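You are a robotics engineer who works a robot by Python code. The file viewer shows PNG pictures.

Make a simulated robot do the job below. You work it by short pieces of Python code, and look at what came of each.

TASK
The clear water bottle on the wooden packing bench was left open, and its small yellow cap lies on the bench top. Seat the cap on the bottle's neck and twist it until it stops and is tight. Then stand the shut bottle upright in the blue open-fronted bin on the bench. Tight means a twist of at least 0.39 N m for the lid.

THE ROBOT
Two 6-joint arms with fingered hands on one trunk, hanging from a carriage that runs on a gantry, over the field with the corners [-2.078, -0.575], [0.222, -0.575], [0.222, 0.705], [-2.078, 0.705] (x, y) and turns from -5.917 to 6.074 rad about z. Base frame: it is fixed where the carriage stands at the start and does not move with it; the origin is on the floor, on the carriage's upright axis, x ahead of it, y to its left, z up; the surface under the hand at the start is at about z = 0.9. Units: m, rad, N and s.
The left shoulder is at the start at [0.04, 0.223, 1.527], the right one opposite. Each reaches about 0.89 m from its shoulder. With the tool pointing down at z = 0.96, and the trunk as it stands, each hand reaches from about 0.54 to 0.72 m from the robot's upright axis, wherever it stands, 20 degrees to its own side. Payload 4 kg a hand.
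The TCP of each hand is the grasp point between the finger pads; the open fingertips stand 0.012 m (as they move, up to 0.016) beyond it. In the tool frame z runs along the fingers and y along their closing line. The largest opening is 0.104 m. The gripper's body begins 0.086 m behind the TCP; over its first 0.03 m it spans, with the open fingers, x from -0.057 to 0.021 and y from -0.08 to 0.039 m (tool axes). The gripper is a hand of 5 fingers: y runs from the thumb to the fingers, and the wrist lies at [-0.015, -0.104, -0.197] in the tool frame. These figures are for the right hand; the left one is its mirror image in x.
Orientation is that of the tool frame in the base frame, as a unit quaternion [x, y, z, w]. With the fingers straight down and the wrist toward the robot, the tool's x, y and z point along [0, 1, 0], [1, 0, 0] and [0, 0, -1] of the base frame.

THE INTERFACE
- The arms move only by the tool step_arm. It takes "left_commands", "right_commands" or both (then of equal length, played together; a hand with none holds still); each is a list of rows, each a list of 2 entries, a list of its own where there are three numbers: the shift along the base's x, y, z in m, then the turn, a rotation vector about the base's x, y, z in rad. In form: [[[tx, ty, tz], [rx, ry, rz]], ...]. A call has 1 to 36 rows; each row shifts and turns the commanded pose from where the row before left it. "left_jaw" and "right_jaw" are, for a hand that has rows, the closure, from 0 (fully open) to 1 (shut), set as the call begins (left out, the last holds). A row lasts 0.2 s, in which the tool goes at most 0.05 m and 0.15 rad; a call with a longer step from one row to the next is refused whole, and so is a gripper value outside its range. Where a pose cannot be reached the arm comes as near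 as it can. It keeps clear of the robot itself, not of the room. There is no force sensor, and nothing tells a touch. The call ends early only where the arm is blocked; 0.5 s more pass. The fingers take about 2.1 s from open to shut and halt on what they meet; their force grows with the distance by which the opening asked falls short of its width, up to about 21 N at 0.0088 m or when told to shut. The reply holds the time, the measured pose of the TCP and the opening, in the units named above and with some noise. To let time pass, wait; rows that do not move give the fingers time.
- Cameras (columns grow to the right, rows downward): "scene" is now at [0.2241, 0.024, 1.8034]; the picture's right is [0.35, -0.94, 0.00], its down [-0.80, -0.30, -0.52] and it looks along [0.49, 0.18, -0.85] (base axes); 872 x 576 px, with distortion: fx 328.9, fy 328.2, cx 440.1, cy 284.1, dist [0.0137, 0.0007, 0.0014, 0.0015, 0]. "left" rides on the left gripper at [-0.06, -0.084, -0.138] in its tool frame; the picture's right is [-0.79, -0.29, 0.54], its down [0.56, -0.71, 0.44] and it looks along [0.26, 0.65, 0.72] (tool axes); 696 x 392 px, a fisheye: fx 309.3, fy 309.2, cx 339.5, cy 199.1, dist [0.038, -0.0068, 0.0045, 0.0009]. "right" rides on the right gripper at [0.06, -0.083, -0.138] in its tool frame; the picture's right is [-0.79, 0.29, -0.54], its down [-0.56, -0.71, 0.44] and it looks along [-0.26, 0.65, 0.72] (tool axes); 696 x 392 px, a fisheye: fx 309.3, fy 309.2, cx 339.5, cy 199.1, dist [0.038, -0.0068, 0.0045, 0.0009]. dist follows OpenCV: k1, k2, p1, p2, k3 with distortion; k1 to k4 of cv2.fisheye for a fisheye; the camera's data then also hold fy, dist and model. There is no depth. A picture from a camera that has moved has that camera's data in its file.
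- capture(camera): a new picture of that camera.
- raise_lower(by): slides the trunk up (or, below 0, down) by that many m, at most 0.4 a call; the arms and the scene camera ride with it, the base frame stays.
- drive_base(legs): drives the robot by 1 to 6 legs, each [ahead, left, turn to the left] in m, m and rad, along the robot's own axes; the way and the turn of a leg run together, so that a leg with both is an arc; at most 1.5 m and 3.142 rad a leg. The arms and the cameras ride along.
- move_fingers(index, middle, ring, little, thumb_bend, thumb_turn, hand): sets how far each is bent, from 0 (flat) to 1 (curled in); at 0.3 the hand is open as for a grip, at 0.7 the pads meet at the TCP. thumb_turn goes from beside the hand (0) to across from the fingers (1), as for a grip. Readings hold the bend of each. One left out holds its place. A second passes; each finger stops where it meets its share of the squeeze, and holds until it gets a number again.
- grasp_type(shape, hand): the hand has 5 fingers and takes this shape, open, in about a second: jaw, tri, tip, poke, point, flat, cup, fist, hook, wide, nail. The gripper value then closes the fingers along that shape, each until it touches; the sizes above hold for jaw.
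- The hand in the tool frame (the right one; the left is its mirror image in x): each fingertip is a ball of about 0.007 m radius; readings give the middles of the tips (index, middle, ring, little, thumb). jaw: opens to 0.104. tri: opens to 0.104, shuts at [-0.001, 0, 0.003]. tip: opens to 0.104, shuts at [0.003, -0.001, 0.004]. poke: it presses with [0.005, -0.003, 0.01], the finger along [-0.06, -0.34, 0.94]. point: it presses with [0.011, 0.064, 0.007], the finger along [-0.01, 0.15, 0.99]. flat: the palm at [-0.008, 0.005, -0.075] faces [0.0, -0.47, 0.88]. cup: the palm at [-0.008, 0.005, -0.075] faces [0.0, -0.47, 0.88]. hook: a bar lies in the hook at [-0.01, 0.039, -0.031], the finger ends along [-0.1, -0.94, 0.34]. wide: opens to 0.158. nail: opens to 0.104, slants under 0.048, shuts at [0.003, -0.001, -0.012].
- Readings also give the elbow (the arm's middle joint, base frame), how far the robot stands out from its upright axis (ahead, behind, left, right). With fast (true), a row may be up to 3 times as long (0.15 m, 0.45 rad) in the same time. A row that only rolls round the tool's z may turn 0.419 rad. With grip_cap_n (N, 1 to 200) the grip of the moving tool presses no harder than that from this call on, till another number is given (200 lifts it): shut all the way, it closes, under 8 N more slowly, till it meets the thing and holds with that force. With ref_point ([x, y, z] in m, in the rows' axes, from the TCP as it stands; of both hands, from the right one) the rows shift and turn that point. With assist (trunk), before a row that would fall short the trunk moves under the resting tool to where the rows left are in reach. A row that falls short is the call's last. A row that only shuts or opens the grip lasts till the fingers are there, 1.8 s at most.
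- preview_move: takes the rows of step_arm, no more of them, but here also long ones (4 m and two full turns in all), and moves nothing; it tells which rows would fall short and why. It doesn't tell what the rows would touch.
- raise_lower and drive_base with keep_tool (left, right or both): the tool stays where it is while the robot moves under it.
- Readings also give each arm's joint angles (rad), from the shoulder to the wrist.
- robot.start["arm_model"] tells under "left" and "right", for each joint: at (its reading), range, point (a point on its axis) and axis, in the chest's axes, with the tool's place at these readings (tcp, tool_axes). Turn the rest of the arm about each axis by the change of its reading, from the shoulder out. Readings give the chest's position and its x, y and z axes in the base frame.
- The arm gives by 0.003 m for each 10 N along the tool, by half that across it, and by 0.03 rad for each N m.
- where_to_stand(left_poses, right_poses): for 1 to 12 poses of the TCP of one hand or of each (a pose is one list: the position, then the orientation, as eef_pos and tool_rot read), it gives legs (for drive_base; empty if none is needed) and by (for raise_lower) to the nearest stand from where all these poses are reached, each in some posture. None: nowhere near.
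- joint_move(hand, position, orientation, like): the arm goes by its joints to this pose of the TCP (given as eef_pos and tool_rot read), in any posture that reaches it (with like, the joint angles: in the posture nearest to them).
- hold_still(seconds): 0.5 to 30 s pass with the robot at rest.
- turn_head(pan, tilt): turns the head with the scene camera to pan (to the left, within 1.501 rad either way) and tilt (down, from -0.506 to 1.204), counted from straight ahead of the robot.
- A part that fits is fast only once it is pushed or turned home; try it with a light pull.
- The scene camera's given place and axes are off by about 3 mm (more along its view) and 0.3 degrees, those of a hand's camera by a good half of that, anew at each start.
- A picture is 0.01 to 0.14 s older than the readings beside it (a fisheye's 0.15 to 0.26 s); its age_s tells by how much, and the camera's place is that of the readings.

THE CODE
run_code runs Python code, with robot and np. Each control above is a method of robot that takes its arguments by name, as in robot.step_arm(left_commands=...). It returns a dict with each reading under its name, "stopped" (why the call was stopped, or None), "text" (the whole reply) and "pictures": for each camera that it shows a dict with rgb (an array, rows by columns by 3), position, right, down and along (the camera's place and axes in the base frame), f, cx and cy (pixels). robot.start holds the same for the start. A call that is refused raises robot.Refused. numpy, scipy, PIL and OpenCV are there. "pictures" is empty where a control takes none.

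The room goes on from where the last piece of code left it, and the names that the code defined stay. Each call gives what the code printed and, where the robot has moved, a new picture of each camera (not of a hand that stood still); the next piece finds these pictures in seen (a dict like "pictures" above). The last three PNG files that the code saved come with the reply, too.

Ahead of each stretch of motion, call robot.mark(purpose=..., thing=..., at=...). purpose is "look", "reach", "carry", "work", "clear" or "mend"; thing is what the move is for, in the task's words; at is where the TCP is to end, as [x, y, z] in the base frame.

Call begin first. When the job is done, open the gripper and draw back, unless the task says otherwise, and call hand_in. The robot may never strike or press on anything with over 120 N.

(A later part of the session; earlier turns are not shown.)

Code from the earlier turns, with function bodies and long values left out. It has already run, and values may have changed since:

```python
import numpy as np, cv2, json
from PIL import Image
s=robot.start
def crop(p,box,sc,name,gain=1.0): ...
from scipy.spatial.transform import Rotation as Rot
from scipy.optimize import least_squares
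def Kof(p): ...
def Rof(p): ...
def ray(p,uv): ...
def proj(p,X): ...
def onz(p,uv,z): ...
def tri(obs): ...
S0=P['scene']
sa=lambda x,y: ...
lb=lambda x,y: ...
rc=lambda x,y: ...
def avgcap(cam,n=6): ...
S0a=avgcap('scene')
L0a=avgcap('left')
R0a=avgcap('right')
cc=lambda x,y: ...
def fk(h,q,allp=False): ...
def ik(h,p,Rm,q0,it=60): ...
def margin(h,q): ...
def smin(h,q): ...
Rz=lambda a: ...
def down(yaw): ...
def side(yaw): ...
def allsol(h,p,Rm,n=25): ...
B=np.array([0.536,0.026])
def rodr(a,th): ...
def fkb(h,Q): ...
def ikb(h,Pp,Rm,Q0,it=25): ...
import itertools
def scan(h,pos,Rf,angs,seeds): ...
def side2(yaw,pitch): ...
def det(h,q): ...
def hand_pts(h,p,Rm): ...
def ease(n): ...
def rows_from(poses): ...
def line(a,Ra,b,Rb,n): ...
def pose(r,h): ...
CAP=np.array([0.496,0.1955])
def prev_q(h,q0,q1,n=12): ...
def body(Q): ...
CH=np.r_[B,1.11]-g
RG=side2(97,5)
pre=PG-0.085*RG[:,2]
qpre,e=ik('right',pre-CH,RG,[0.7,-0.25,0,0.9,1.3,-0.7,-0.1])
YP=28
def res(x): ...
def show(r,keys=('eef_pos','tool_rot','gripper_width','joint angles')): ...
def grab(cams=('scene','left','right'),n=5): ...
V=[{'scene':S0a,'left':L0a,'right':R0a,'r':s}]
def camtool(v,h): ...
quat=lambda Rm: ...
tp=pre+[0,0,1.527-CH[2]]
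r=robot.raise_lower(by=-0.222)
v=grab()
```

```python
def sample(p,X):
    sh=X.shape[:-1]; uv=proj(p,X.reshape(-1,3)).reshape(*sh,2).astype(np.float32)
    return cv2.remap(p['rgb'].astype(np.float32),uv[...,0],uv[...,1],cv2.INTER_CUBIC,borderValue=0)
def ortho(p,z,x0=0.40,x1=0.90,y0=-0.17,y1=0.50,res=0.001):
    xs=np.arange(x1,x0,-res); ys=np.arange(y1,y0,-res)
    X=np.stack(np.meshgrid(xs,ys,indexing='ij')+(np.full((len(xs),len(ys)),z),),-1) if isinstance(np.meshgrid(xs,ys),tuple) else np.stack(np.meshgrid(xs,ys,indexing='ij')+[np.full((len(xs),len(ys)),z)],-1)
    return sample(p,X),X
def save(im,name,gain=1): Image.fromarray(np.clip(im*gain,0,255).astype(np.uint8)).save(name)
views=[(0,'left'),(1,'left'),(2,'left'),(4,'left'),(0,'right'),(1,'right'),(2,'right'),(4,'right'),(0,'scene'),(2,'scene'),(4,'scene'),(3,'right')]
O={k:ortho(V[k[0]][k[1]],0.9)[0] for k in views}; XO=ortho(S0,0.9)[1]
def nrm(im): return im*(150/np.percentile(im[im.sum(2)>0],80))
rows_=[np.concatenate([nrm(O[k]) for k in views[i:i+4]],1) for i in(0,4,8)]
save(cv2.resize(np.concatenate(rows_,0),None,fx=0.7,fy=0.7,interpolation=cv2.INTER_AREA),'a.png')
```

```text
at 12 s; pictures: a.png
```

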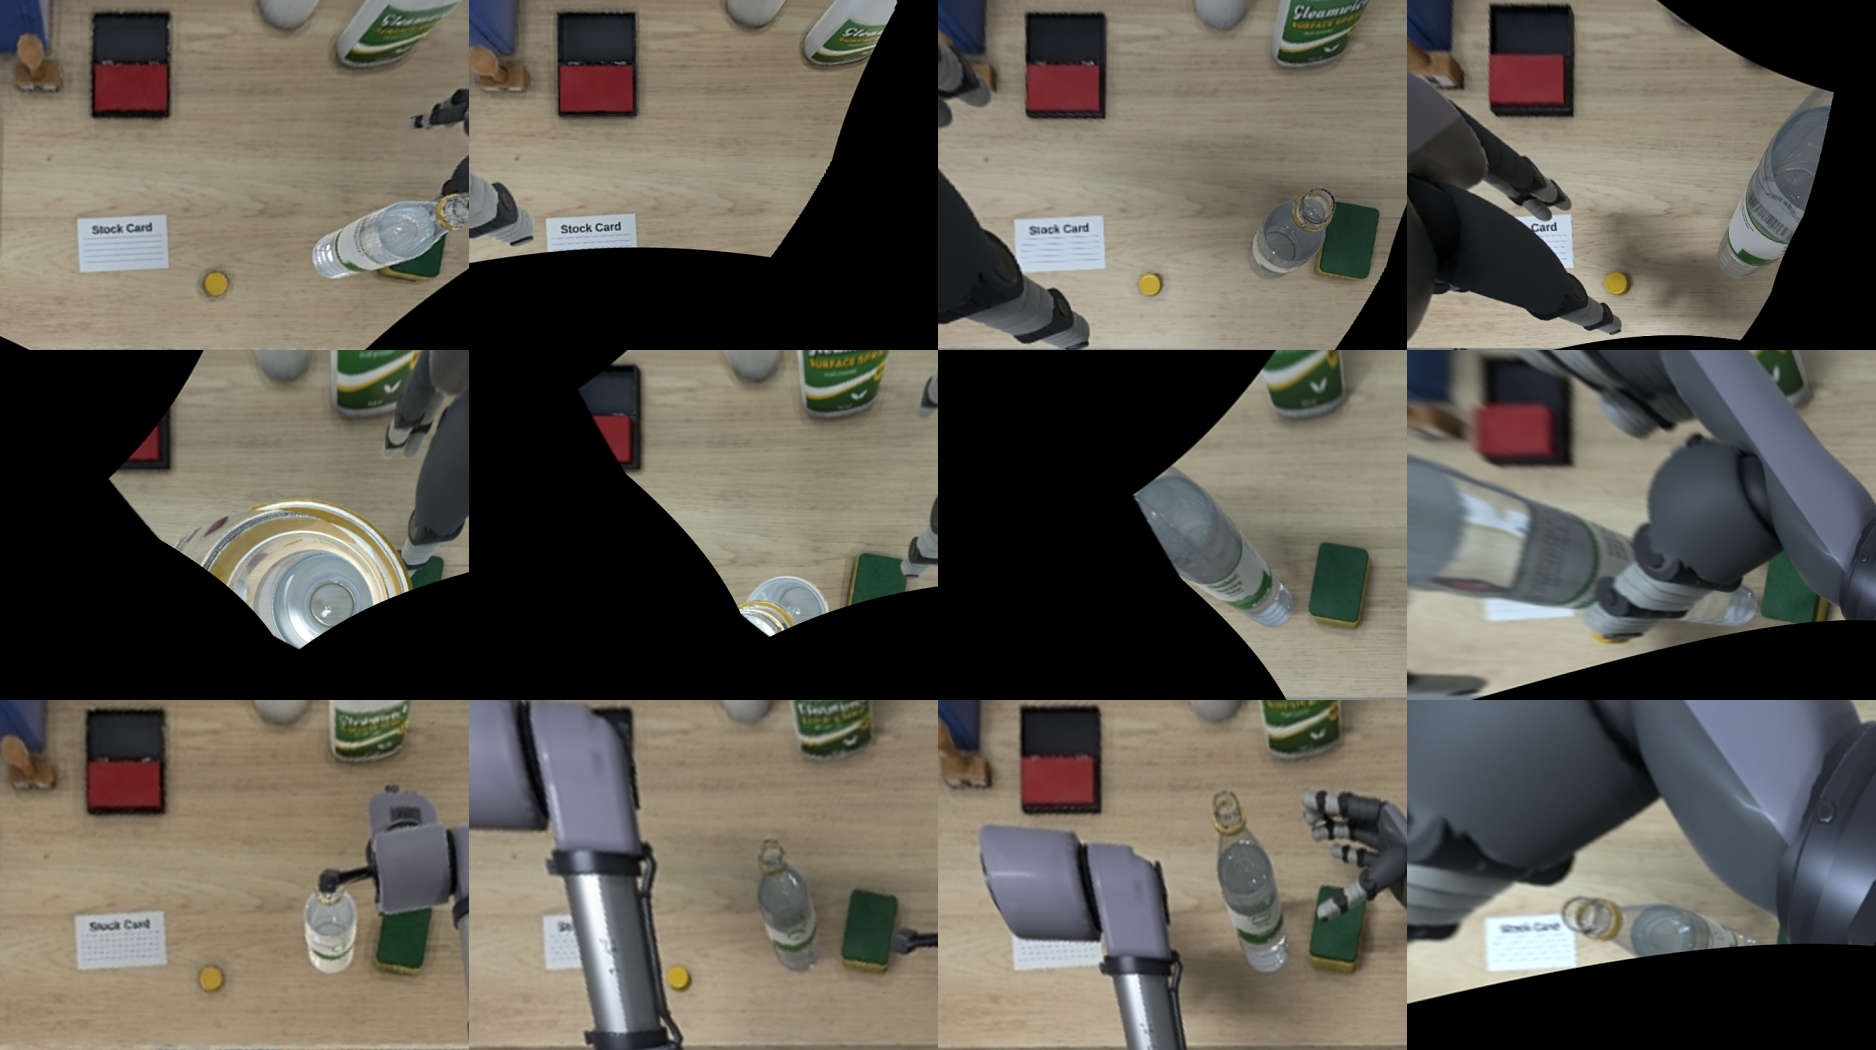

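```python
from scipy.ndimage import gaussian_filter, binary_erosion, binary_opening
def woodmask(im):
    f=cv2.GaussianBlur(im,(0,0),2); r_,g_,b_=f[...,0],f[...,1],f[...,2]
    m=(r_>40)&(r_/np.maximum(b_,1)>1.10)&(r_/np.maximum(b_,1)<1.65)&(g_/np.maximum(r_,1)>0.78)&(g_/np.maximum(r_,1)<1.0)
    x,y=XO[...,0],XO[...,1]
    card=(x>0.505)&(x<0.60)&(y>0.25)&(y<0.40)&(f.sum(2)>0.75*np.percentile(f.sum(2)[m],50))
    return binary_erosion(m|card,iterations=4)
def bp(im,s1=1.3):
    g=np.log(im.mean(2)+5); return (gaussian_filter(g,s1)-gaussian_filter(g,6)).astype(np.float32)
use=[k for k in views if k not in((3,'right'),(4,'right'))]
M={k:woodmask(O[k]) for k in use}; F={k:bp(O[k]) for k in use}
matches=[]
W=30; Sr=9
for a,b in itertools.combinations(use,2):
    if a[1]=='scene' and b[1]=='scene': continue
    for i in range(W+Sr,XO.shape[0]-W-Sr,30):
        for j in range(W+Sr,XO.shape[1]-W-Sr,30):
            if M[a][i-W:i+W,j-W:j+W].mean()<0.995 or M[b][i-W-3:i+W+3,j-W-3:j+W+3].mean()<0.995: continue
            c=cv2.matchTemplate(F[b][i-W-Sr:i+W+Sr,j-W-Sr:j+W+Sr],F[a][i-W:i+W,j-W:j+W],cv2.TM_CCOEFF_NORMED)
            u,w=np.unravel_index(c.argmax(),c.shape)
            if c.max()<0.75 or min(u,w)<1 or max(u,w)>2*Sr-1: continue
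            gq=np.array([c[u+1,w]-c[u-1,w],c[u,w+1]-c[u,w-1]])/2
            H=np.array([[c[u+1,w]+c[u-1,w]-2*c[u,w],(c[u+1,w+1]+c[u-1,w-1]-c[u+1,w-1]-c[u-1,w+1])/4],[0,c[u,w+1]+c[u,w-1]-2*c[u,w]]]);H[1,0]=H[0,1]
            if np.linalg.eigvalsh(-H).min()<=0.003: continue
            d=np.array([u-Sr,w-Sr])-np.linalg.solve(H,gq)
            Xa=XO[i,j]; Xb=Xa-0.001*np.r_[d,0]
            Lw=np.linalg.cholesky(-H/max(1-c.max(),0.05)).T
            matches.append((a,b,Rof(V[a[0]][a[1]]).T@(Xa-V[a[0]][a[1]]['position']),Rof(V[b[0]][b[1]]).T@(Xb-V[b[0]][b[1]]['position']),Lw))
from collections import Counter
print(len(matches),Counter((m[0],m[1]) for m in matches).most_common())
CI={'left':0,'right':1,'scene':2}
def corr(p,x):
    q=dict(p); Rm=Rof(p); Rn=Rm@Rot.from_rotvec(x[3:6]).as_matrix()
    q['position']=p['position']+Rm@x[:3]; q['right'],q['down'],q['along']=Rn.T; return q
ia=np.array([use.index(m[0]) for m in matches]); ib=np.array([use.index(m[1]) for m in matches])
da=np.array([m[2] for m in matches]); db=np.array([m[3] for m in matches]); LW=np.array([m[4] for m in matches])
sig=np.r_[[0.0015]*3,[0.0025]*3,[0.0015]*3,[0.0025]*3,[0.003,0.003,0.005],[0.005]*3]
def resid(x,raw=False):
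    cs=[corr(V[k[0]][k[1]],x[6*CI[k[1]]:6*CI[k[1]]+6]) for k in use]
    Ps=np.array([c['position'] for c in cs]); Rs=np.array([Rof(c) for c in cs]); z=0.9+x[18]
    def hit(ii,dd):
        d=np.einsum('nij,nj->ni',Rs[ii],dd); return (Ps[ii]+d*((z-Ps[ii,2])/d[:,2])[:,None])[:,:2]
    e=(hit(ia,da)-hit(ib,db))*1000
    if raw: return e
    return np.r_[np.einsum('nij,nj->ni',LW,e).ravel(),x[:18]/sig,x[18]/0.01]
sol=least_squares(resid,np.zeros(19),loss='soft_l1',x_scale=0.001)
XC=sol.x; print(XC[:18].reshape(3,6)*1000,'table',0.9+XC[18])
print('before',np.median(np.abs(resid(np.zeros(19),True)),0),'after',np.median(np.abs(resid(XC,True)),0))
cov=np.linalg.inv(sol.jac.T@sol.jac); print('sd',np.sqrt(np.diag(cov))*1000)
```

```text
code19:10: RuntimeWarning: invalid value encountered in log
  g=np.log(im.mean(2)+5); return (gaussian_filter(g,s1)-gaussian_filter(g,6)).astype(np.float32)
1288 [(((0, 'left'), (0, 'scene')), 131), (((0, 'left'), (2, 'left')), 111), (((2, 'left'), (0, 'scene')), 90), (((0, 'left'), (2, 'scene')), 76), (((1, 'left'), (0, 'scene')), 69), (((1, 'left'), (2, 'left')), 67), (((0, 'left'), (1, 'left')), 65), (((0, 'left'), (4, 'left')), 47), (((2, 'left'), (4, 'left')), 46), (((2, 'left'), (1, 'right')), 46), (((4, 'left'), (0, 'scene')), 46), (((0, 'left'), (1, 'right')), 44), (((2, 'left'), (2, 'scene')), 41), (((0, 'left'), (4, 'scene')), 40), (((1, 'left'), (4, 'left')), 37), (((1, 'left'), (2, 'scene')), 33), (((4, 'left'), (2, 'scene')), 27), (((1, 'left'), (1, 'right')), 25), (((4, 'left'), (1, 'right')), 20), (((0, 'left'), (0, 'right')), 19), (((1, 'left'), (4, 'scene')), 19), (((2, 'left'), (0, 'right')), 19), (((2, 'left'), (2, 'right')), 19), (((0, 'right'), (1, 'right')), 19), (((1, 'right'), (2, 'right')), 19), (((2, 'left'), (4, 'scene')),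 18), (((4, 'left'), (4, 'scene')), 17), (((1, 'left'), (0, 'right')), 16), (((0, 'left'), (2, 'right')), 11), (((4, 'left'), (0, 'right')), 11), (((1, 'right'), (0, 'scene')), 10), (((1, 'right'), (2, 'scene')), 9), (((2, 'right'), (2, 'scene')), 5), (((2, 'right'), (4, 'scene')), 5), (((0, 'right'), (2, 'right')), 3), (((0, 'right'), (0, 'scene')), 2), (((0, 'right'), (4, 'scene')), 2), (((1, 'left'), (2, 'right')), 1), (((4, 'left'), (2, 'right')), 1), (((0, 'right'), (2, 'scene')), 1), (((2, 'right'), (0, 'scene')), 1)]
[[  1.6806  10.7705  -0.1958  11.382    2.7671   4.4747]
 [  1.8733   6.2599  -4.7226 -13.2458  -9.3718  13.1465]
 [ -7.9858  13.5261  -0.9546   0.4529   7.4255  13.0577]] table 0.8949732672475682
before [3.7052 2.3331] after [0.745  0.6602]
sd [1.0334 0.8734 1.2314 0.3885 0.5943 0.3996 1.0855 0.922  1.343  1.4671 1.9834 0.571  1.1489 1.2102 1.4836 0.7047 1.0721 0.4411 1.7388]
at 12 s; pictures: none, as the robot has not moved
```

```python
e0=resid(np.zeros(19),True)
for (a,b),c in Counter((m[0],m[1]) for m in matches).most_common(26):
    k=(ia==use.index(a))&(ib==use.index(b)); print(a,b,c,np.median(e0[k],0).round(2),e0[k].std(0).round(2))
nv=len(use)
def resid2(x,raw=False,w=0.3):
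    cs=[corr(corr(V[k[0]][k[1]],x[6*CI[k[1]]:6*CI[k[1]]+6]),x[19+6*i:25+6*i]) for i,k in enumerate(use)]
    Ps=np.array([c['position'] for c in cs]); Rs=np.array([Rof(c) for c in cs]); z=0.9+x[18]
    def hit(ii,dd):
        d=np.einsum('nij,nj->ni',Rs[ii],dd); return (Ps[ii]+d*((z-Ps[ii,2])/d[:,2])[:,None])[:,:2]
    e=(hit(ia,da)-hit(ib,db))*1000
    if raw: return e
    rr=np.einsum('nij,nj->ni',LW,e).ravel()
    rr=rr/np.sqrt(np.sqrt(1+rr**2/0.25))
    return np.r_[w*rr,x[:18]/sig,x[18]/0.01,x[19:]/np.tile([0.0007]*3+[0.002]*3,nv)]
sol2=least_squares(resid2,np.zeros(19+6*nv),x_scale=0.001)
X2=sol2.x; print(X2[:18].reshape(3,6)*1000,'table',0.9+X2[18]); 
for k,d in zip(use,X2[19:].reshape(-1,6)): print(k,(d*1000).round(2))
print('after',np.median(np.abs(resid2(X2,True)),0))
cov=np.linalg.inv(sol2.jac.T@sol2.jac); print('sd',np.sqrt(np.diag(cov))[:19]*1000)
```

```text
(0, 'left') (0, 'scene') 131 [-5.5  -3.51] [1.2  1.03]
(0, 'left') (2, 'left') 111 [ 1.12 -1.48] [0.38 0.36]
(2, 'left') (0, 'scene') 90 [-6.88 -2.43] [1.02 0.79]
(0, 'left') (2, 'scene') 76 [-6.31 -4.78] [1.5 1.3]
(1, 'left') (0, 'scene') 69 [-3.61 -3.25] [0.31 0.4 ]
(1, 'left') (2, 'left') 67 [ 3.78 -0.49] [0.95 0.56]
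(0, 'left') (1, 'left') 65 [-2.26 -1.05] [0.76 0.82]
(0, 'left') (4, 'left') 47 [-0.25 -2.09] [0.16 0.47]
(2, 'left') (4, 'left') 46 [-1.54 -0.56] [0.41 0.3 ]
(2, 'left') (1, 'right') 46 [-0.83  2.01] [1.4  1.48]
(4, 'left') (0, 'scene') 46 [-5.91 -2.19] [0.76 0.8 ]
(0, 'left') (1, 'right') 44 [0.71 0.81] [1.69 1.24]
(2, 'left') (2, 'scene') 41 [-7.51 -3.1 ] [0.69 1.11]
(0, 'left') (4, 'scene') 40 [-4.97 -4.59] [1.74 1.56]
(1, 'left') (4, 'left') 37 [ 2.2 -1.2] [0.5  0.49]
(1, 'left') (2, 'scene') 33 [-4.05 -4.88] [0.26 0.64]
(4, 'left') (2, 'scene') 27 [-6.32 -3.7 ] [0.78 0.99]
(1, 'left') (1, 'right') 25 [5.06 2.65] [1.04 1.21]
(4, 'left') (1, 'right') 20 [1.47 3.38] [1.44 1.01]
(0, 'left') (0, 'right') 19 [ 2.2  -0.65] [0.89 1.34]
(1, 'left') (4, 'scene') 19 [-4.05 -5.82] [0.33 0.39]
(2, 'left') (0, 'right') 19 [0.69 0.82] [0.78 1.32]
(2, 'left') (2, 'right') 19 [2.15 2.4 ] [0.63 1.06]
(0, 'right') (1, 'right') 19 [-0.29  1.87] [0.07 0.18]
(1, 'right') (2, 'right') 19 [3.66 1.95] [0.21 0.36]
(2, 'left') (4, 'scene') 18 [-7.52 -5.59] [0.65 1.58]
[[ 0.6885  0.1898  1.5034 -1.5958  0.3568 -1.2152]
 [ 0.7223 -0.0323 -2.0574  0.6709 -0.4551  2.5022]
 [ 0.6751  2.6297 -1.1091 -3.4085  0.5971  4.5485]] table 0.897801066245877
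(0, 'left') [-0.27  0.17  0.24 -1.48 -1.72 -1.19]
(1, 'left') [-0.04  0.68  0.14 -0.21  0.41  3.96]
(2, 'left') [ 0.01 -0.5  -0.07  1.1  -0.11 -2.84]
(4, 'left') [ 0.44 -0.31  0.02 -0.43  1.65 -0.71]
(0, 'right') [ 0.13  0.22  0.09 -0.57  0.4  -0.11]
(1, 'right') [-0.03 -0.08 -0.37  0.26 -0.67  1.34]
(2, 'right') [ 0.06 -0.15 -0.17  0.74 -0.02  0.38]
(0, 'scene') [-0.02 -0.02  0.04  0.24 -0.27  0.24]
(2, 'scene') [-0.    0.08 -0.08 -0.19 -0.04  0.2 ]
(4, 'scene') [ 0.06  0.08  0.02 -0.6   0.41  0.29]
after [0.0923 0.2163]
sd [1.141  1.1047 1.148  1.6716 1.7294 1.6745 1.1753 1.1395 1.1911 2.1696 2.2357 1.8393 2.2512 2.0305 2.145  2.1799 2.433  2.0346 1.5002]
at 12 s; pictures: none, as the robot has not moved
```

```python
MC={c:X2[6*i:6*i+6] for c,i in CI.items()}
def cam(i,c):
    p=corr(V[i][c],MC[c])
    if (i,c) in use: j=use.index((i,c)); p=corr(p,X2[19+6*j:25+6*j])
    return p
def upright(p,ctr,half=(0.03,0.03),res=0.0001,vertical=True):
    ctr=np.array(ctr,float); d=ctr-p['position']
    if vertical: d[2]=0
    d/=np.linalg.norm(d); rgt=np.cross(d,[0,0,1.]); rgt/=np.linalg.norm(rgt); up=np.cross(rgt,d)
    a=np.arange(-half[0],half[0],res); b=np.arange(half[1],-half[1],-res)
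    X=ctr+a[None,:,None]*rgt+b[:,None,None]*up
    im=sample(p,X)
    def topx(Y):
        Y=np.array(Y,float).reshape(-1,3); w=Y-p['position']; t=((ctr-p['position'])@d)/(w@d); Z=p['position']+w*t[:,None]-ctr
        return np.stack([(Z@rgt+half[0])/res,(half[1]-Z@up)/res],1)
    return np.ascontiguousarray(np.clip(im,0,255)),topx,X
def circ(c,r,z,n=72):
    a=np.linspace(0,2*np.pi,n); return np.stack([c[0]+r*np.cos(a),c[1]+r*np.sin(a),np.full(n,z)],1)
def poly(im,px,col=(255,0,0)): cv2.polylines(im,[np.round(px*16).astype(np.int32)],False,col,1,cv2.LINE_8,4)
ZT=0.898
def yellow(im):
    f=im.astype(np.float32); return (f[...,0]+f[...,1]-2*f[...,2])/(f.sum(2)+10)
ims=[];cont=[]
for i in (0,2,4):
    p=cam(i,'left'); im,tp,X=upright(p,np.r_[CAP,0.905],(0.028,0.028),0.0001,False)
    y=yellow(im); m=(y>0.5*(np.percentile(y,85)+np.percentile(y,20))).astype(np.uint8)
    c=max(cv2.findContours(m,cv2.RETR_EXTERNAL,cv2.CHAIN_APPROX_NONE)[0],key=len)[::8,0].astype(float)
    ims.append((im,tp)); cont.append(c)
def capmodel(c,R,h,z0,f=0.0015): return np.r_[circ(c,R,z0),circ(c,R,z0+h-f),circ(c,R-0.3*f,z0+h-0.3*f),circ(c,R-f,z0+h)]
def sildist(px,c):
    hull=cv2.convexHull(px.astype(np.float32)); return np.array([cv2.pointPolygonTest(hull,(float(a),float(b)),True) for a,b in c])
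def rs(x):
    return np.concatenate([sildist(tp(capmodel(x[2+2*k:4+2*k]/1000,x[0]/1000,x[1]/1000,ZT)),c)*w for k,((im,tp),c,w) in enumerate(zip(ims,cont,(0.3,0.5,1)))])
so=least_squares(rs,np.r_[15.5,12,np.tile(CAP*1000,3)],diff_step=1e-3,x_scale=1); print(so.x,np.std(so.fun))
out=[]
for k,(im,tp) in enumerate(ims):
    im=im*1.3; x=so.x; c=x[2+2*k:4+2*k]/1000
    poly(im,tp(circ(c,x[0]/1000,ZT))); poly(im,tp(circ(c,x[0]/1000-0.0015,ZT+x[1]/1000)),(0,0,255)); out.append(im)
save(np.concatenate(out,1),'a.png')
im,tp,X=upright(cam(4,'right'),np.r_[B,1.10],(0.035,0.03),0.00005)
im=im*1.3
for z in np.arange(1.08,1.126,0.005):
    y=int(tp([np.r_[B,z]])[0,1]); cv2.line(im,(0,y),(120,y),(255,0,0),1); cv2.putText(im,'%.3f'%z,(125,y+5),0,0.6,(255,0,0),1)
cv2.line(im,(700,0),(700,60),(255,0,0),1)
save(im,'b.png')
im,tp,X=upright(cam(4,'right'),np.r_[B,1.01],(0.06,0.12),0.0002)
im=im*1.3
for z in np.arange(0.9,1.126,0.01):
    y=int(tp([np.r_[B,z]])[0,1]); cv2.line(im,(0,y),(40,y),(255,0,0),1); cv2.putText(im,'%.2f'%z,(45,y+5),0,0.5,(255,0,0),1)
im2,tp2,X=upright(cam(4,'scene'),np.r_[B,1.01],(0.06,0.12),0.0002)
im3,tp3,X=upright(cam(4,'left'),np.r_[B,1.01],(0.06,0.12),0.0002)
save(np.concatenate([im,im2*1.3,im3*1.3],1),'c.png')
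```

```text
[ 15.4622  11.7313 494.5685 194.9313 494.8688 195.4051 494.4476 196.2   ] 1.6064363150265677
at 12 s; pictures: a.png, b.png, c.png
```

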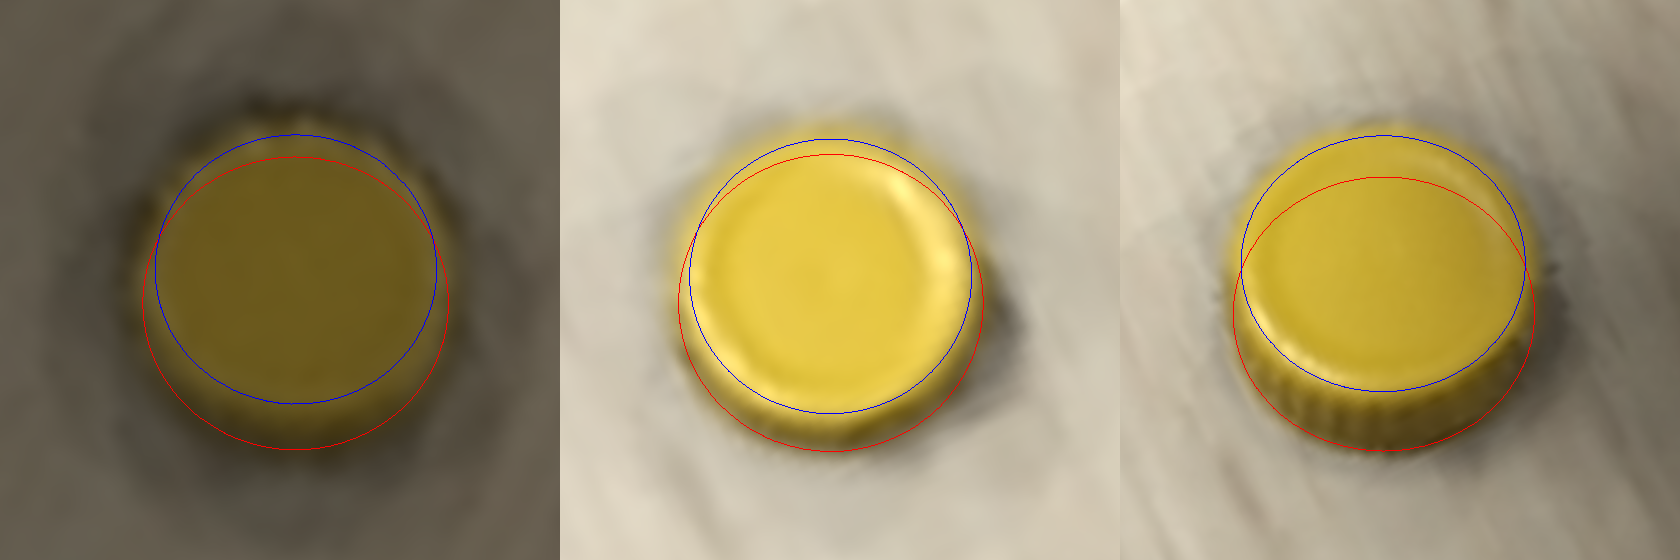

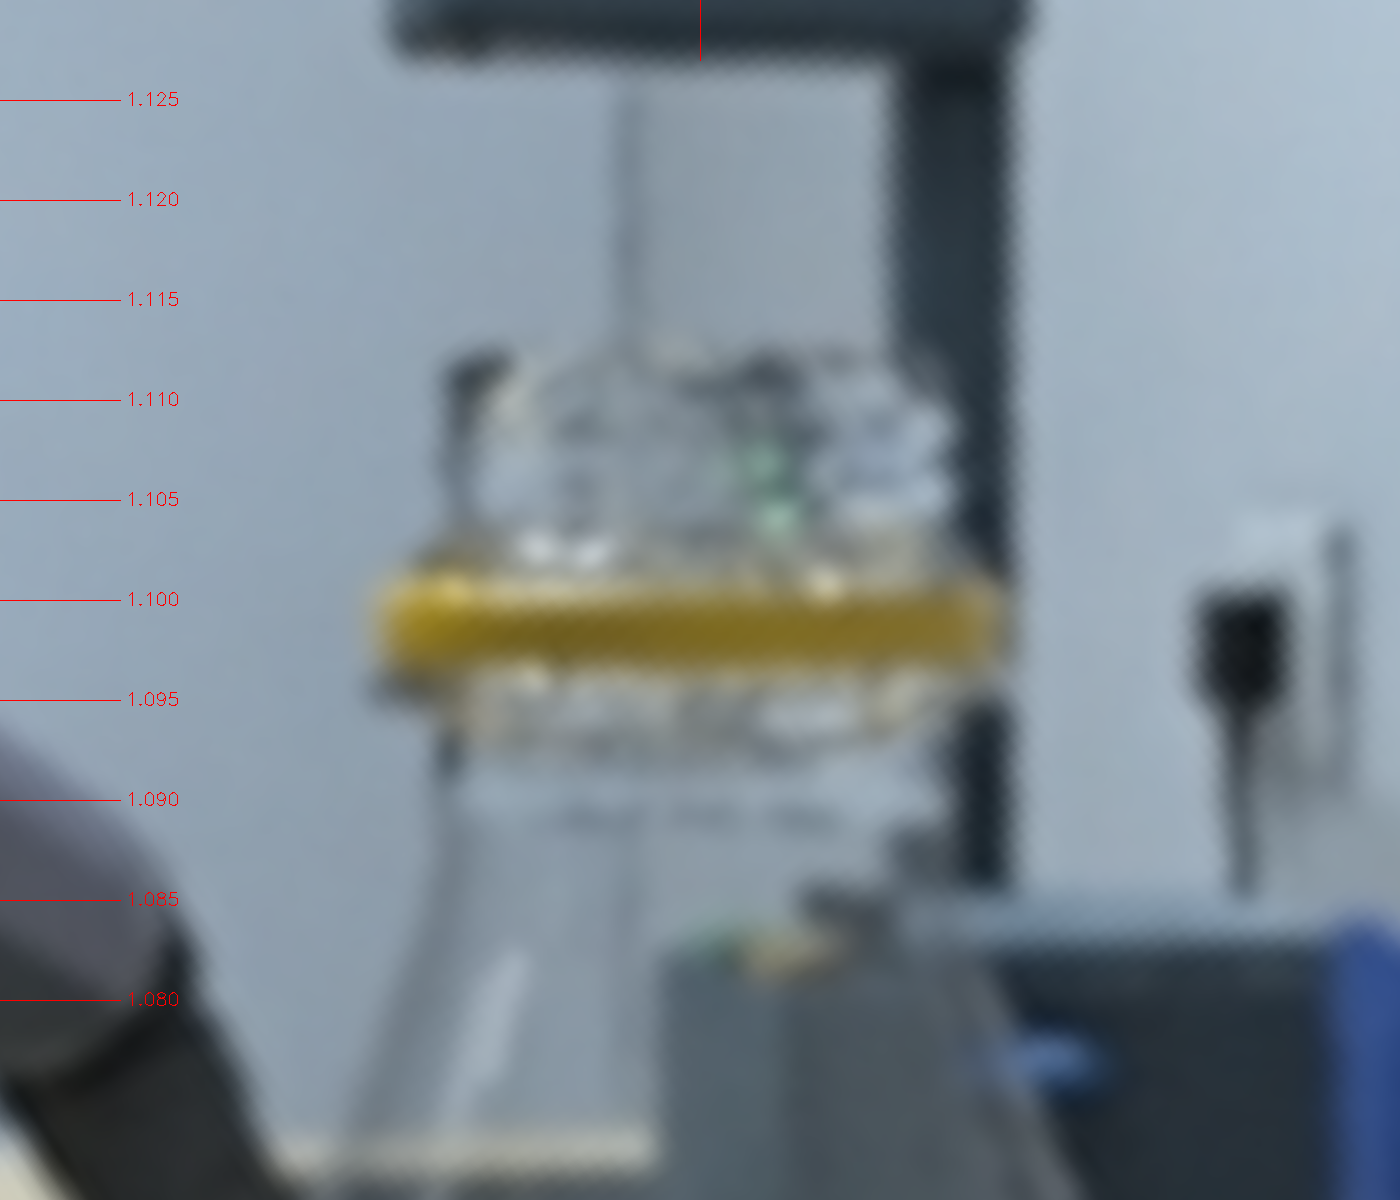

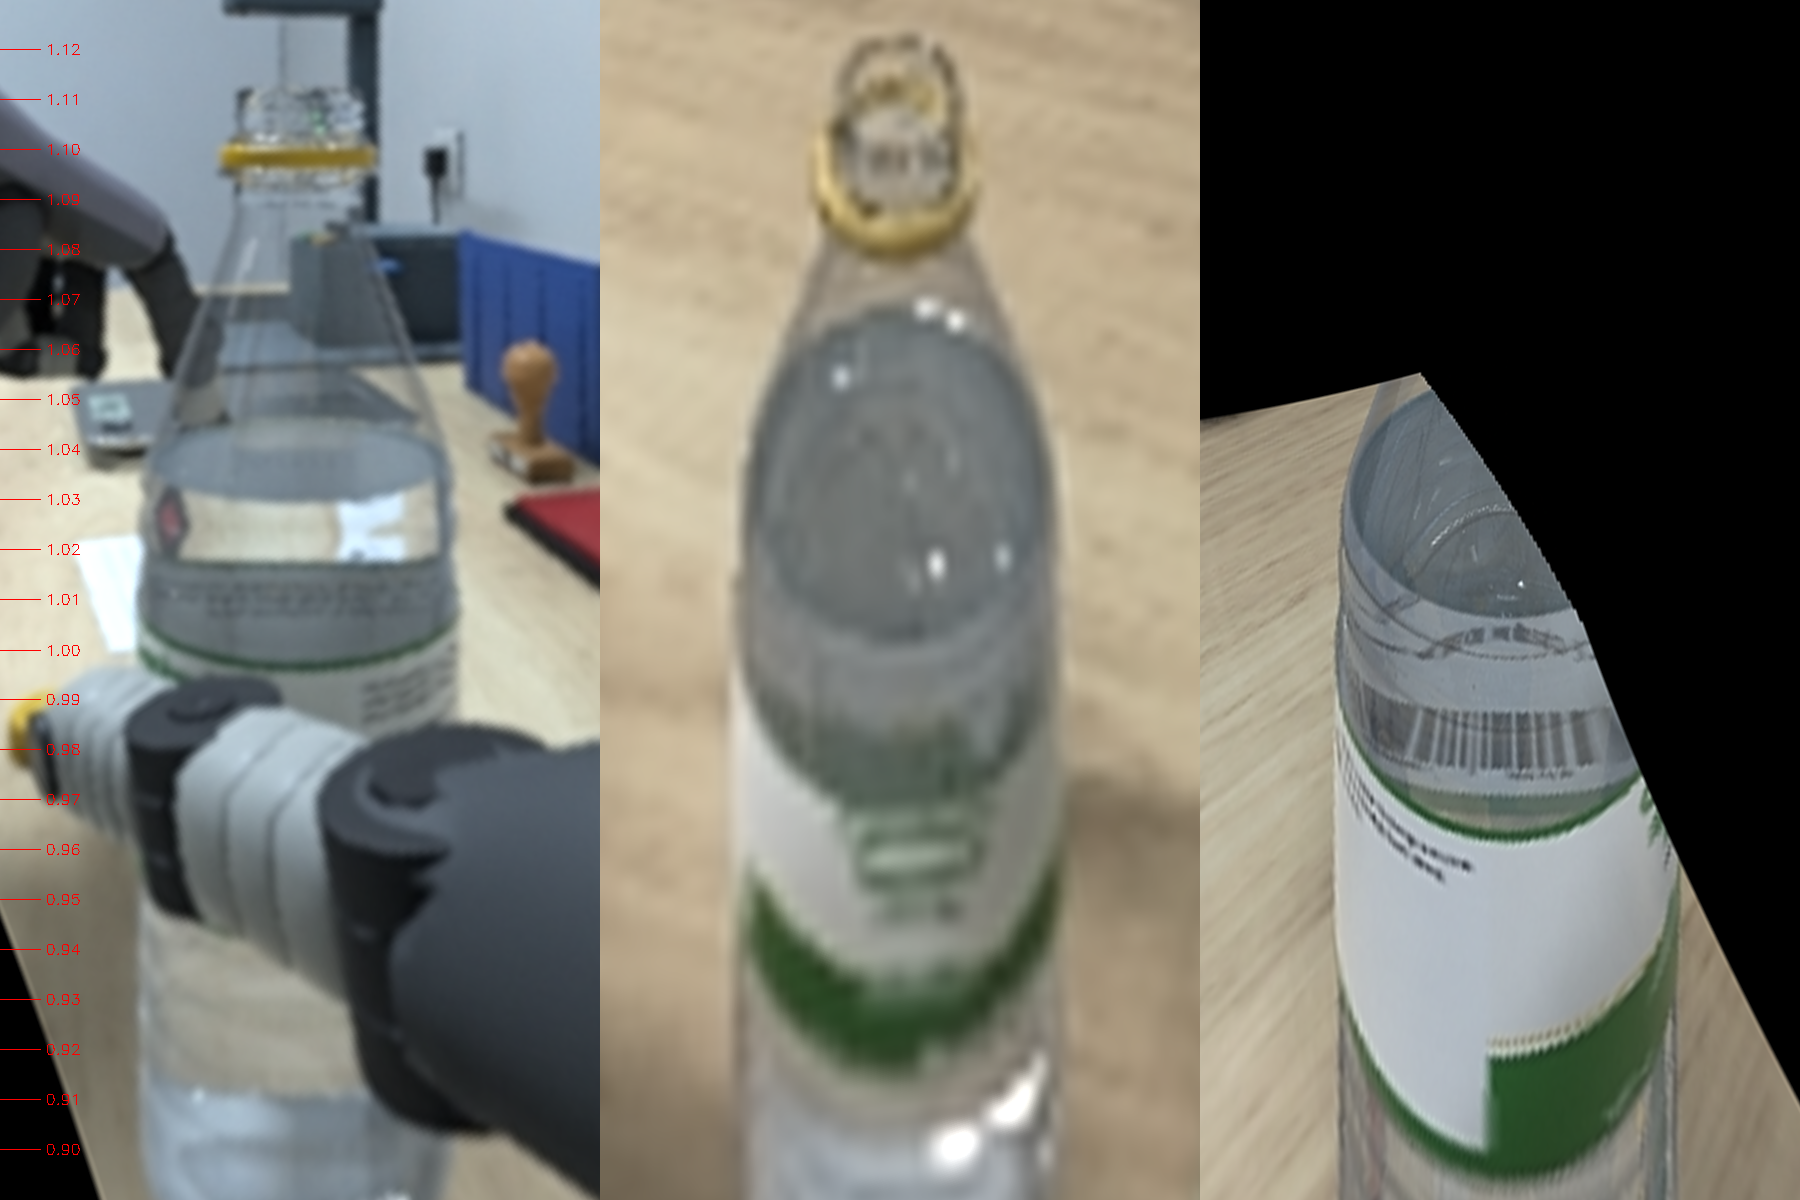

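```python
CT={}
for h in('left','right'):
    a=[camtool(v,h) for v in V]; CT[h]=(np.mean([x[0] for x in a],0),Rot.from_rotvec([x[1] for x in a]).mean().as_matrix()); print(h,CT[h][0])
def toolpose(v,h):
    c=v[h]; Rm=Rof(c)@CT[h][1].T; return c['position']-Rm@CT[h][0],Rm
for h in('left','right'):
    print(h,toolpose(V[4],h)[0],V[4]['r'][h+'_eef_pos'],Rot.from_matrix(toolpose(V[4],h)[1]@pose(V[4]['r'],h)[1].T).as_rotvec())
def meanpose(v,h):
    a,Ra=toolpose(v,h); b,Rb=pose(v['r'],h)
    return (a+b)/2,Rot.from_matrix([Ra,Rb]).mean().as_matrix()
CMD={h:meanpose(V[4],h) for h in('left','right')}
print('left rot err',Rot.from_matrix(CMD['left'][1]@down(YP).T).as_rotvec(),'right',Rot.from_matrix(CMD['right'][1]@RG.T).as_rotvec())
B=np.array([0.5355,0.025]); CAP=np.array([0.4946,0.196])
CHn=np.array(V[4]['r']['chest position'])
RG=side2(96,5)
PGR=np.r_[B,1.016]+0.007*RG[:,2]
q,e=ik('right',PGR-CHn,RG,qpre); print(PGR,q,e,smin('right',q),body(q))
n=8
tL=np.r_[CAP,ZT+0.033]
rowsL=rows_from(line(*CMD['left'],tL,down(YP),n)); rowsR=rows_from(line(*CMD['right'],PGR,RG,n))
print(robot.preview_move(left_commands=rowsL,right_commands=rowsR)['text'])
```

```text
left [-0.0598 -0.0829 -0.1396]
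right [ 0.0592 -0.0837 -0.1385]
left [0.4933 0.1945 0.9862] [0.4934, 0.1942, 0.9855] [ 0.0002  0.0004 -0.001 ]
right [ 0.5458 -0.0585  1.0336] [0.5449, -0.0579, 1.0326] [ 0.001   0.0019 -0.0007]
left rot err [ 0.0011  0.0019 -0.0006] right [ 0.0018 -0.0037 -0.0001]
[0.5348 0.0319 1.0154] [ 0.8193 -0.3059  0.      0.743   1.2528 -0.8081  0.0348] 1.1343309475841977e-07 0.03667779472739551 [0.0575]
every row is in reach
left fingertips at the last pose, as now bent (base frame): [[0.552, 0.214, 0.927], [0.543, 0.233, 0.926], [0.477, 0.216, 0.985], [0.467, 0.229, 0.992], [0.442, 0.168, 0.928]]
right fingertips at the last pose, as now bent (base frame): [[0.593, 0.042, 1.025], [0.594, 0.041, 1.004], [0.595, 0.035, 0.984], [0.593, 0.015, 0.961], [0.477, 0.028, 1.015]]
at 12 s; pictures: scene
```

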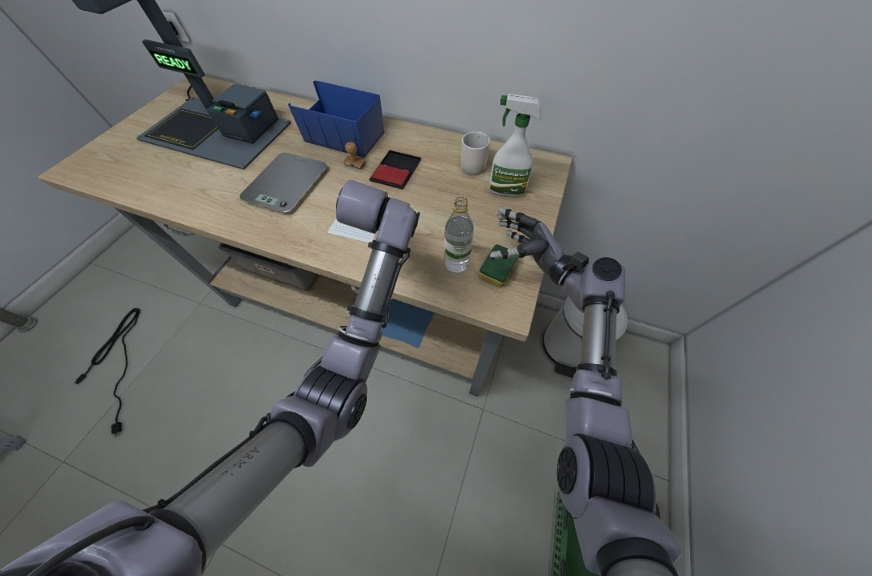

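```python
robot.mark(purpose='reach',thing='yellow cap (left hand) and water bottle (right hand)',at=[0.4946,0.196,0.912])
r=robot.step_arm(left_commands=rowsL,right_commands=rowsR,left_jaw=0.56,right_jaw=0.0); show(r)
CMD={'left':(tL,down(YP)),'right':(PGR,RG)}
print(r['left_fingertips'],r['left_bend'])
def snap(r,cams=('scene','left','right')):
    v=grab(cams); v['r']=r; V.append(v)
    for h in('left','right'):
        if h in cams:
            p,Rm=toolpose(v,h); print(' ',h,'by cam',p,'minus cmd (mm)',((p-CMD[h][0])*1000).round(1),'rot-cmd (mrad)',(Rot.from_matrix(Rm@CMD[h][1].T).as_rotvec()*1000).round(1),'| reading',((pose(r,h)[0]-CMD[h][0])*1000).round(1),(Rot.from_matrix(pose(r,h)[1]@CMD[h][1].T).as_rotvec()*1000).round(1))
    return len(V)-1
i=snap(r)
def tips(i,h):
    p,Rm=toolpose(V[i],h); return p+np.array(V[i]['r'][h+'_fingertips'])@Rm.T
def ball(p,c,rad=0.007):
    d=c-p['position']; d/=np.linalg.norm(d); a=np.cross(d,[0.3,0.2,1]); a/=np.linalg.norm(a); b=np.cross(d,a)
    t=np.linspace(0,2*np.pi,40); return c+rad*(np.cos(t)[:,None]*a+np.sin(t)[:,None]*b)
p=cam(i,'left'); im,tp,X=upright(p,np.r_[CAP,0.917],(0.05,0.05),0.0001,False); im=im*1.3
for c in tips(i,'left')[[0,1,4]]: poly(im,tp(ball(p,c)),(0,255,0))
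poly(im,tp(circ(CAP,0.0155,ZT))); poly(im,tp(circ(CAP,0.014,ZT+0.012)),(0,0,255)); save(im,'a.png')
p=cam(i,'right'); im,tp,X=upright(p,np.r_[B,1.02],(0.09,0.11),0.0002); im=im*1.2
for c in tips(i,'right'): poly(im,tp(ball(p,c)),(0,255,0))
for z in(1.0,1.02): poly(im,tp(circ(B,0.032,z)))
poly(im,tp(circ(B,0.0155,1.099))); poly(im,tp(circ(B,0.0125,1.112))); save(im,'b.png')
```

```text
t 14.1 stopped None chest [-0.1516, -0.1246, 1.3067] [-0.1526, -0.1246, -0.0]
  left [0.4949, 0.1951, 0.9306] [0.515, 0.857, 0.0, -0.001] 0.0463 [0.576, 0.003, 0.0, 1.34, -0.291, -1.342, 0.469]
  right [0.5353, 0.0307, 1.0154] [0.494, 0.546, 0.452, -0.503] 0.104 [0.82, -0.305, 0.0, 0.74, 1.253, -0.808, 0.038]
[[-0.008, 0.03, 0.0035], [0.0104, 0.0299, 0.0041], [0.0261, -0.0067, -0.0555], [0.0425, -0.0095, -0.0623], [0.0004, -0.031, 0.0023]] [0.53, 0.53, 0.95, 0.96, 0.52, 1.0]
  left by cam [0.4942 0.1963 0.9302] minus cmd (mm) [-0.4  0.3 -0.8] rot-cmd (mrad) [ 2.4  0.9 -1. ] | reading [ 0.3 -0.9 -0.4] [ 1.   1.7 -0.1]
  right by cam [0.5335 0.0331 1.0155] minus cmd (mm) [-1.3  1.1  0.1] rot-cmd (mrad) [-1.   3.8 -0.4] | reading [ 0.5 -1.2  0. ] [ 1.9  3.6 -1.7]
at 14 s; pictures: scene, right, left, a.png, b.png
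```

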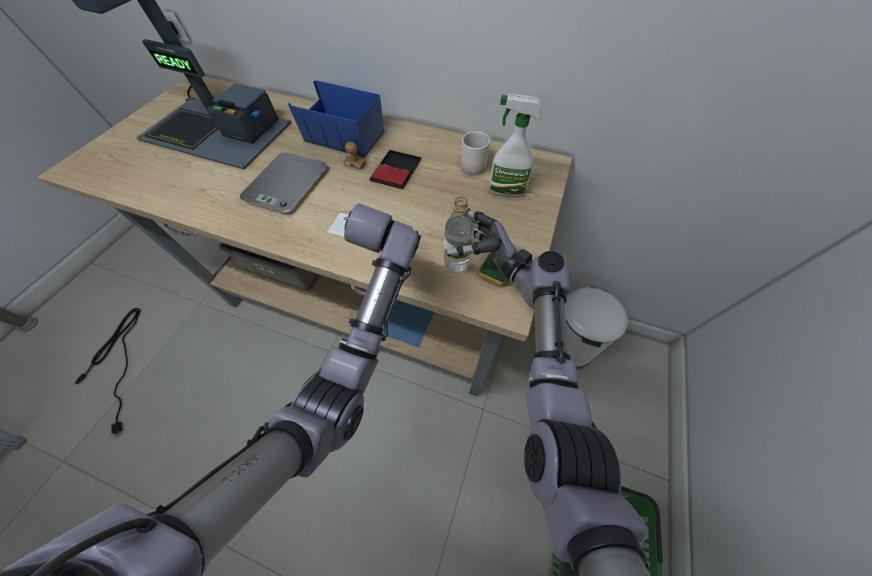

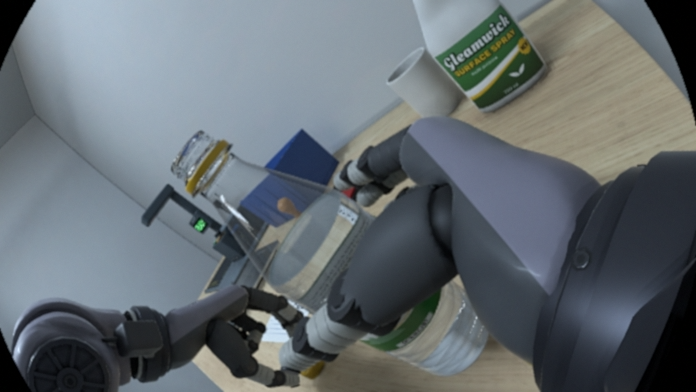

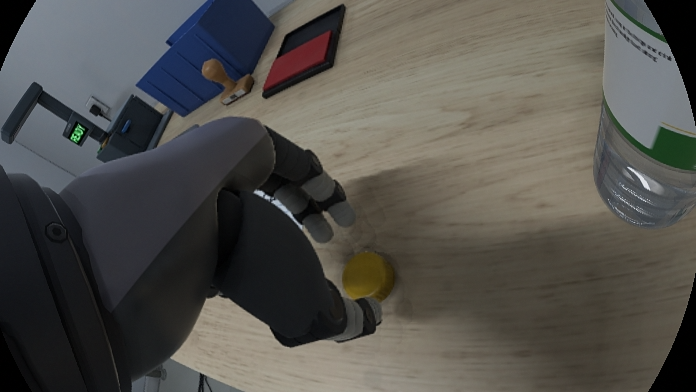

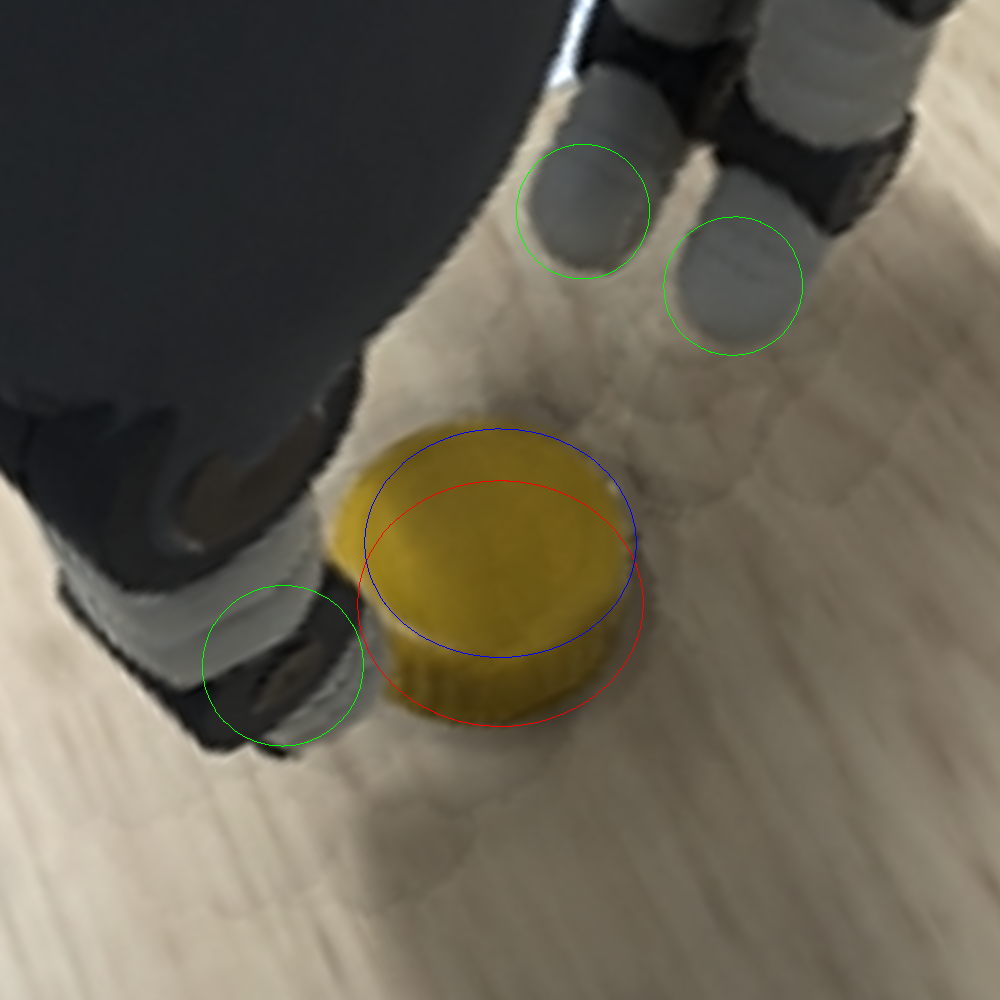

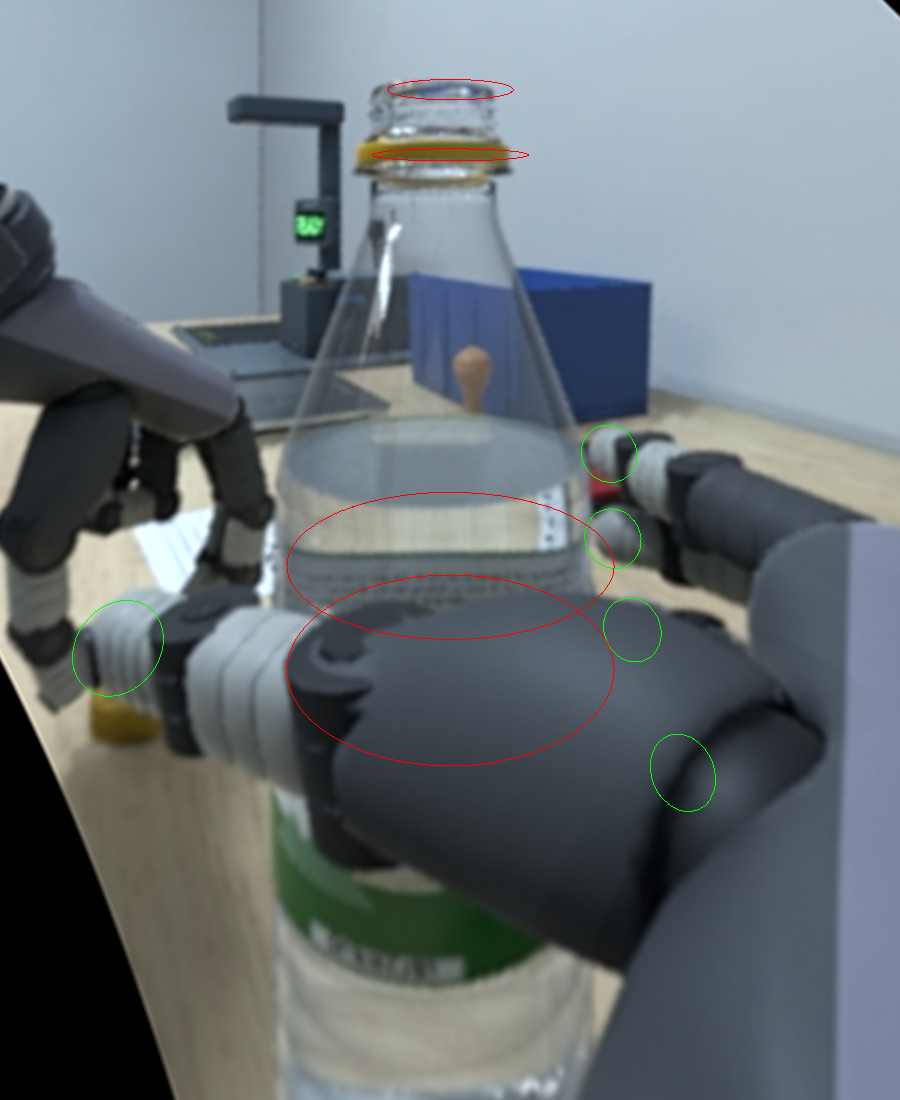

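```python
TILT=Rot.from_euler('x',-0.033).as_matrix()
def downT(yaw): return down(yaw)@TILT
Z0=[[0.,0.,0.],[0.,0.,0.]]
def go(left=None,right=None,n=5,lj=None,rj=None,extra=0,**kw):
    a={}
    for h,t,j in(('left',left,lj),('right',right,rj)):
        if t is None and j is None: continue
        if t is None: rows=[Z0]*n
        elif isinstance(t,list): rows=rows_from([CMD[h]]+t)
        else: rows=rows_from(line(*CMD[h],t[0],t[1],n))
        a[h+'_commands']=rows+[Z0]*extra
        if j is not None: a[h+'_jaw']=j
    r=robot.step_arm(**a,**kw)
    for h,t in(('left',left),('right',right)):
        if t is not None: CMD[h]=t[-1] if isinstance(t,list) else t
    show(r); return r
tL=np.array([0.4935,0.1962,0.9090])
robot.mark(purpose='reach',thing='yellow cap (left hand) and water bottle (right hand)',at=[float(x) for x in tL])
r=go(left=(tL,downT(YP)),rj=1.0,n=4,extra=1)
print(r['right_fingertips'],r['right_bend']); print(r['left_fingertips'])
i=snap(r)
p=cam(i,'left'); im,tp,X=upright(p,np.r_[CAP,0.91],(0.04,0.04),0.0001,False); im=im*1.5
for c in tips(i,'left')[[0,1,4]]: poly(im,tp(ball(p,c)),(0,255,0))
poly(im,tp(circ(CAP,0.0155,ZT))); poly(im,tp(circ(CAP,0.014,ZT+0.012)),(0,0,255)); save(im,'a.png')
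p=cam(i,'right'); im,tp,X=upright(p,np.r_[B,1.02],(0.09,0.11),0.0002); im=im*1.2
poly(im,tp(circ(B,0.0155,1.099))); poly(im,tp(circ(B,0.0125,1.112))); save(im,'b.png')
```

```text
t 15.6 stopped None chest [-0.1511, -0.1244, 1.3068] [-0.1526, -0.1246, -0.0]
  left [0.4956, 0.1972, 0.913] [0.516, 0.857, 0.011, 0.009] 0.0476 [0.539, 0.002, 0.0, 1.328, -0.307, -1.267, 0.49]
  right [0.5358, 0.0307, 1.0155] [0.494, 0.546, 0.452, -0.503] 0.0663 [0.82, -0.305, 0.0, 0.74, 1.253, -0.808, 0.038]
[[0.0095, 0.0375, 0.0037], [-0.0095, 0.0406, 0.0039], [-0.0285, 0.0385, 0.0002], [-0.0513, 0.0372, -0.0125], [0.0001, -0.0425, 0.0028]] [0.46, 0.45, 0.45, 0.48, 0.44, 0.99]
[[-0.008, 0.03, 0.0035], [0.0104, 0.0299, 0.0041], [0.0261, -0.0067, -0.0555], [0.0425, -0.0095, -0.0623], [0.0005, -0.032, 0.0031]]
  left by cam [0.4962 0.1971 0.9123] minus cmd (mm) [2.7 0.9 3.3] rot-cmd (mrad) [-4.7  1.3 -0.6] | reading [2.1 1.  4. ] [-5.9  2.4 -1.9]
  right by cam [0.5347 0.0321 1.0157] minus cmd (mm) [-0.   0.2  0.3] rot-cmd (mrad) [-2.1  3.8 -0.9] | reading [ 1.  -1.2  0.1] [ 1.9  3.6 -1.7]
at 16 s; pictures: scene, right, left, a.png, b.png
```

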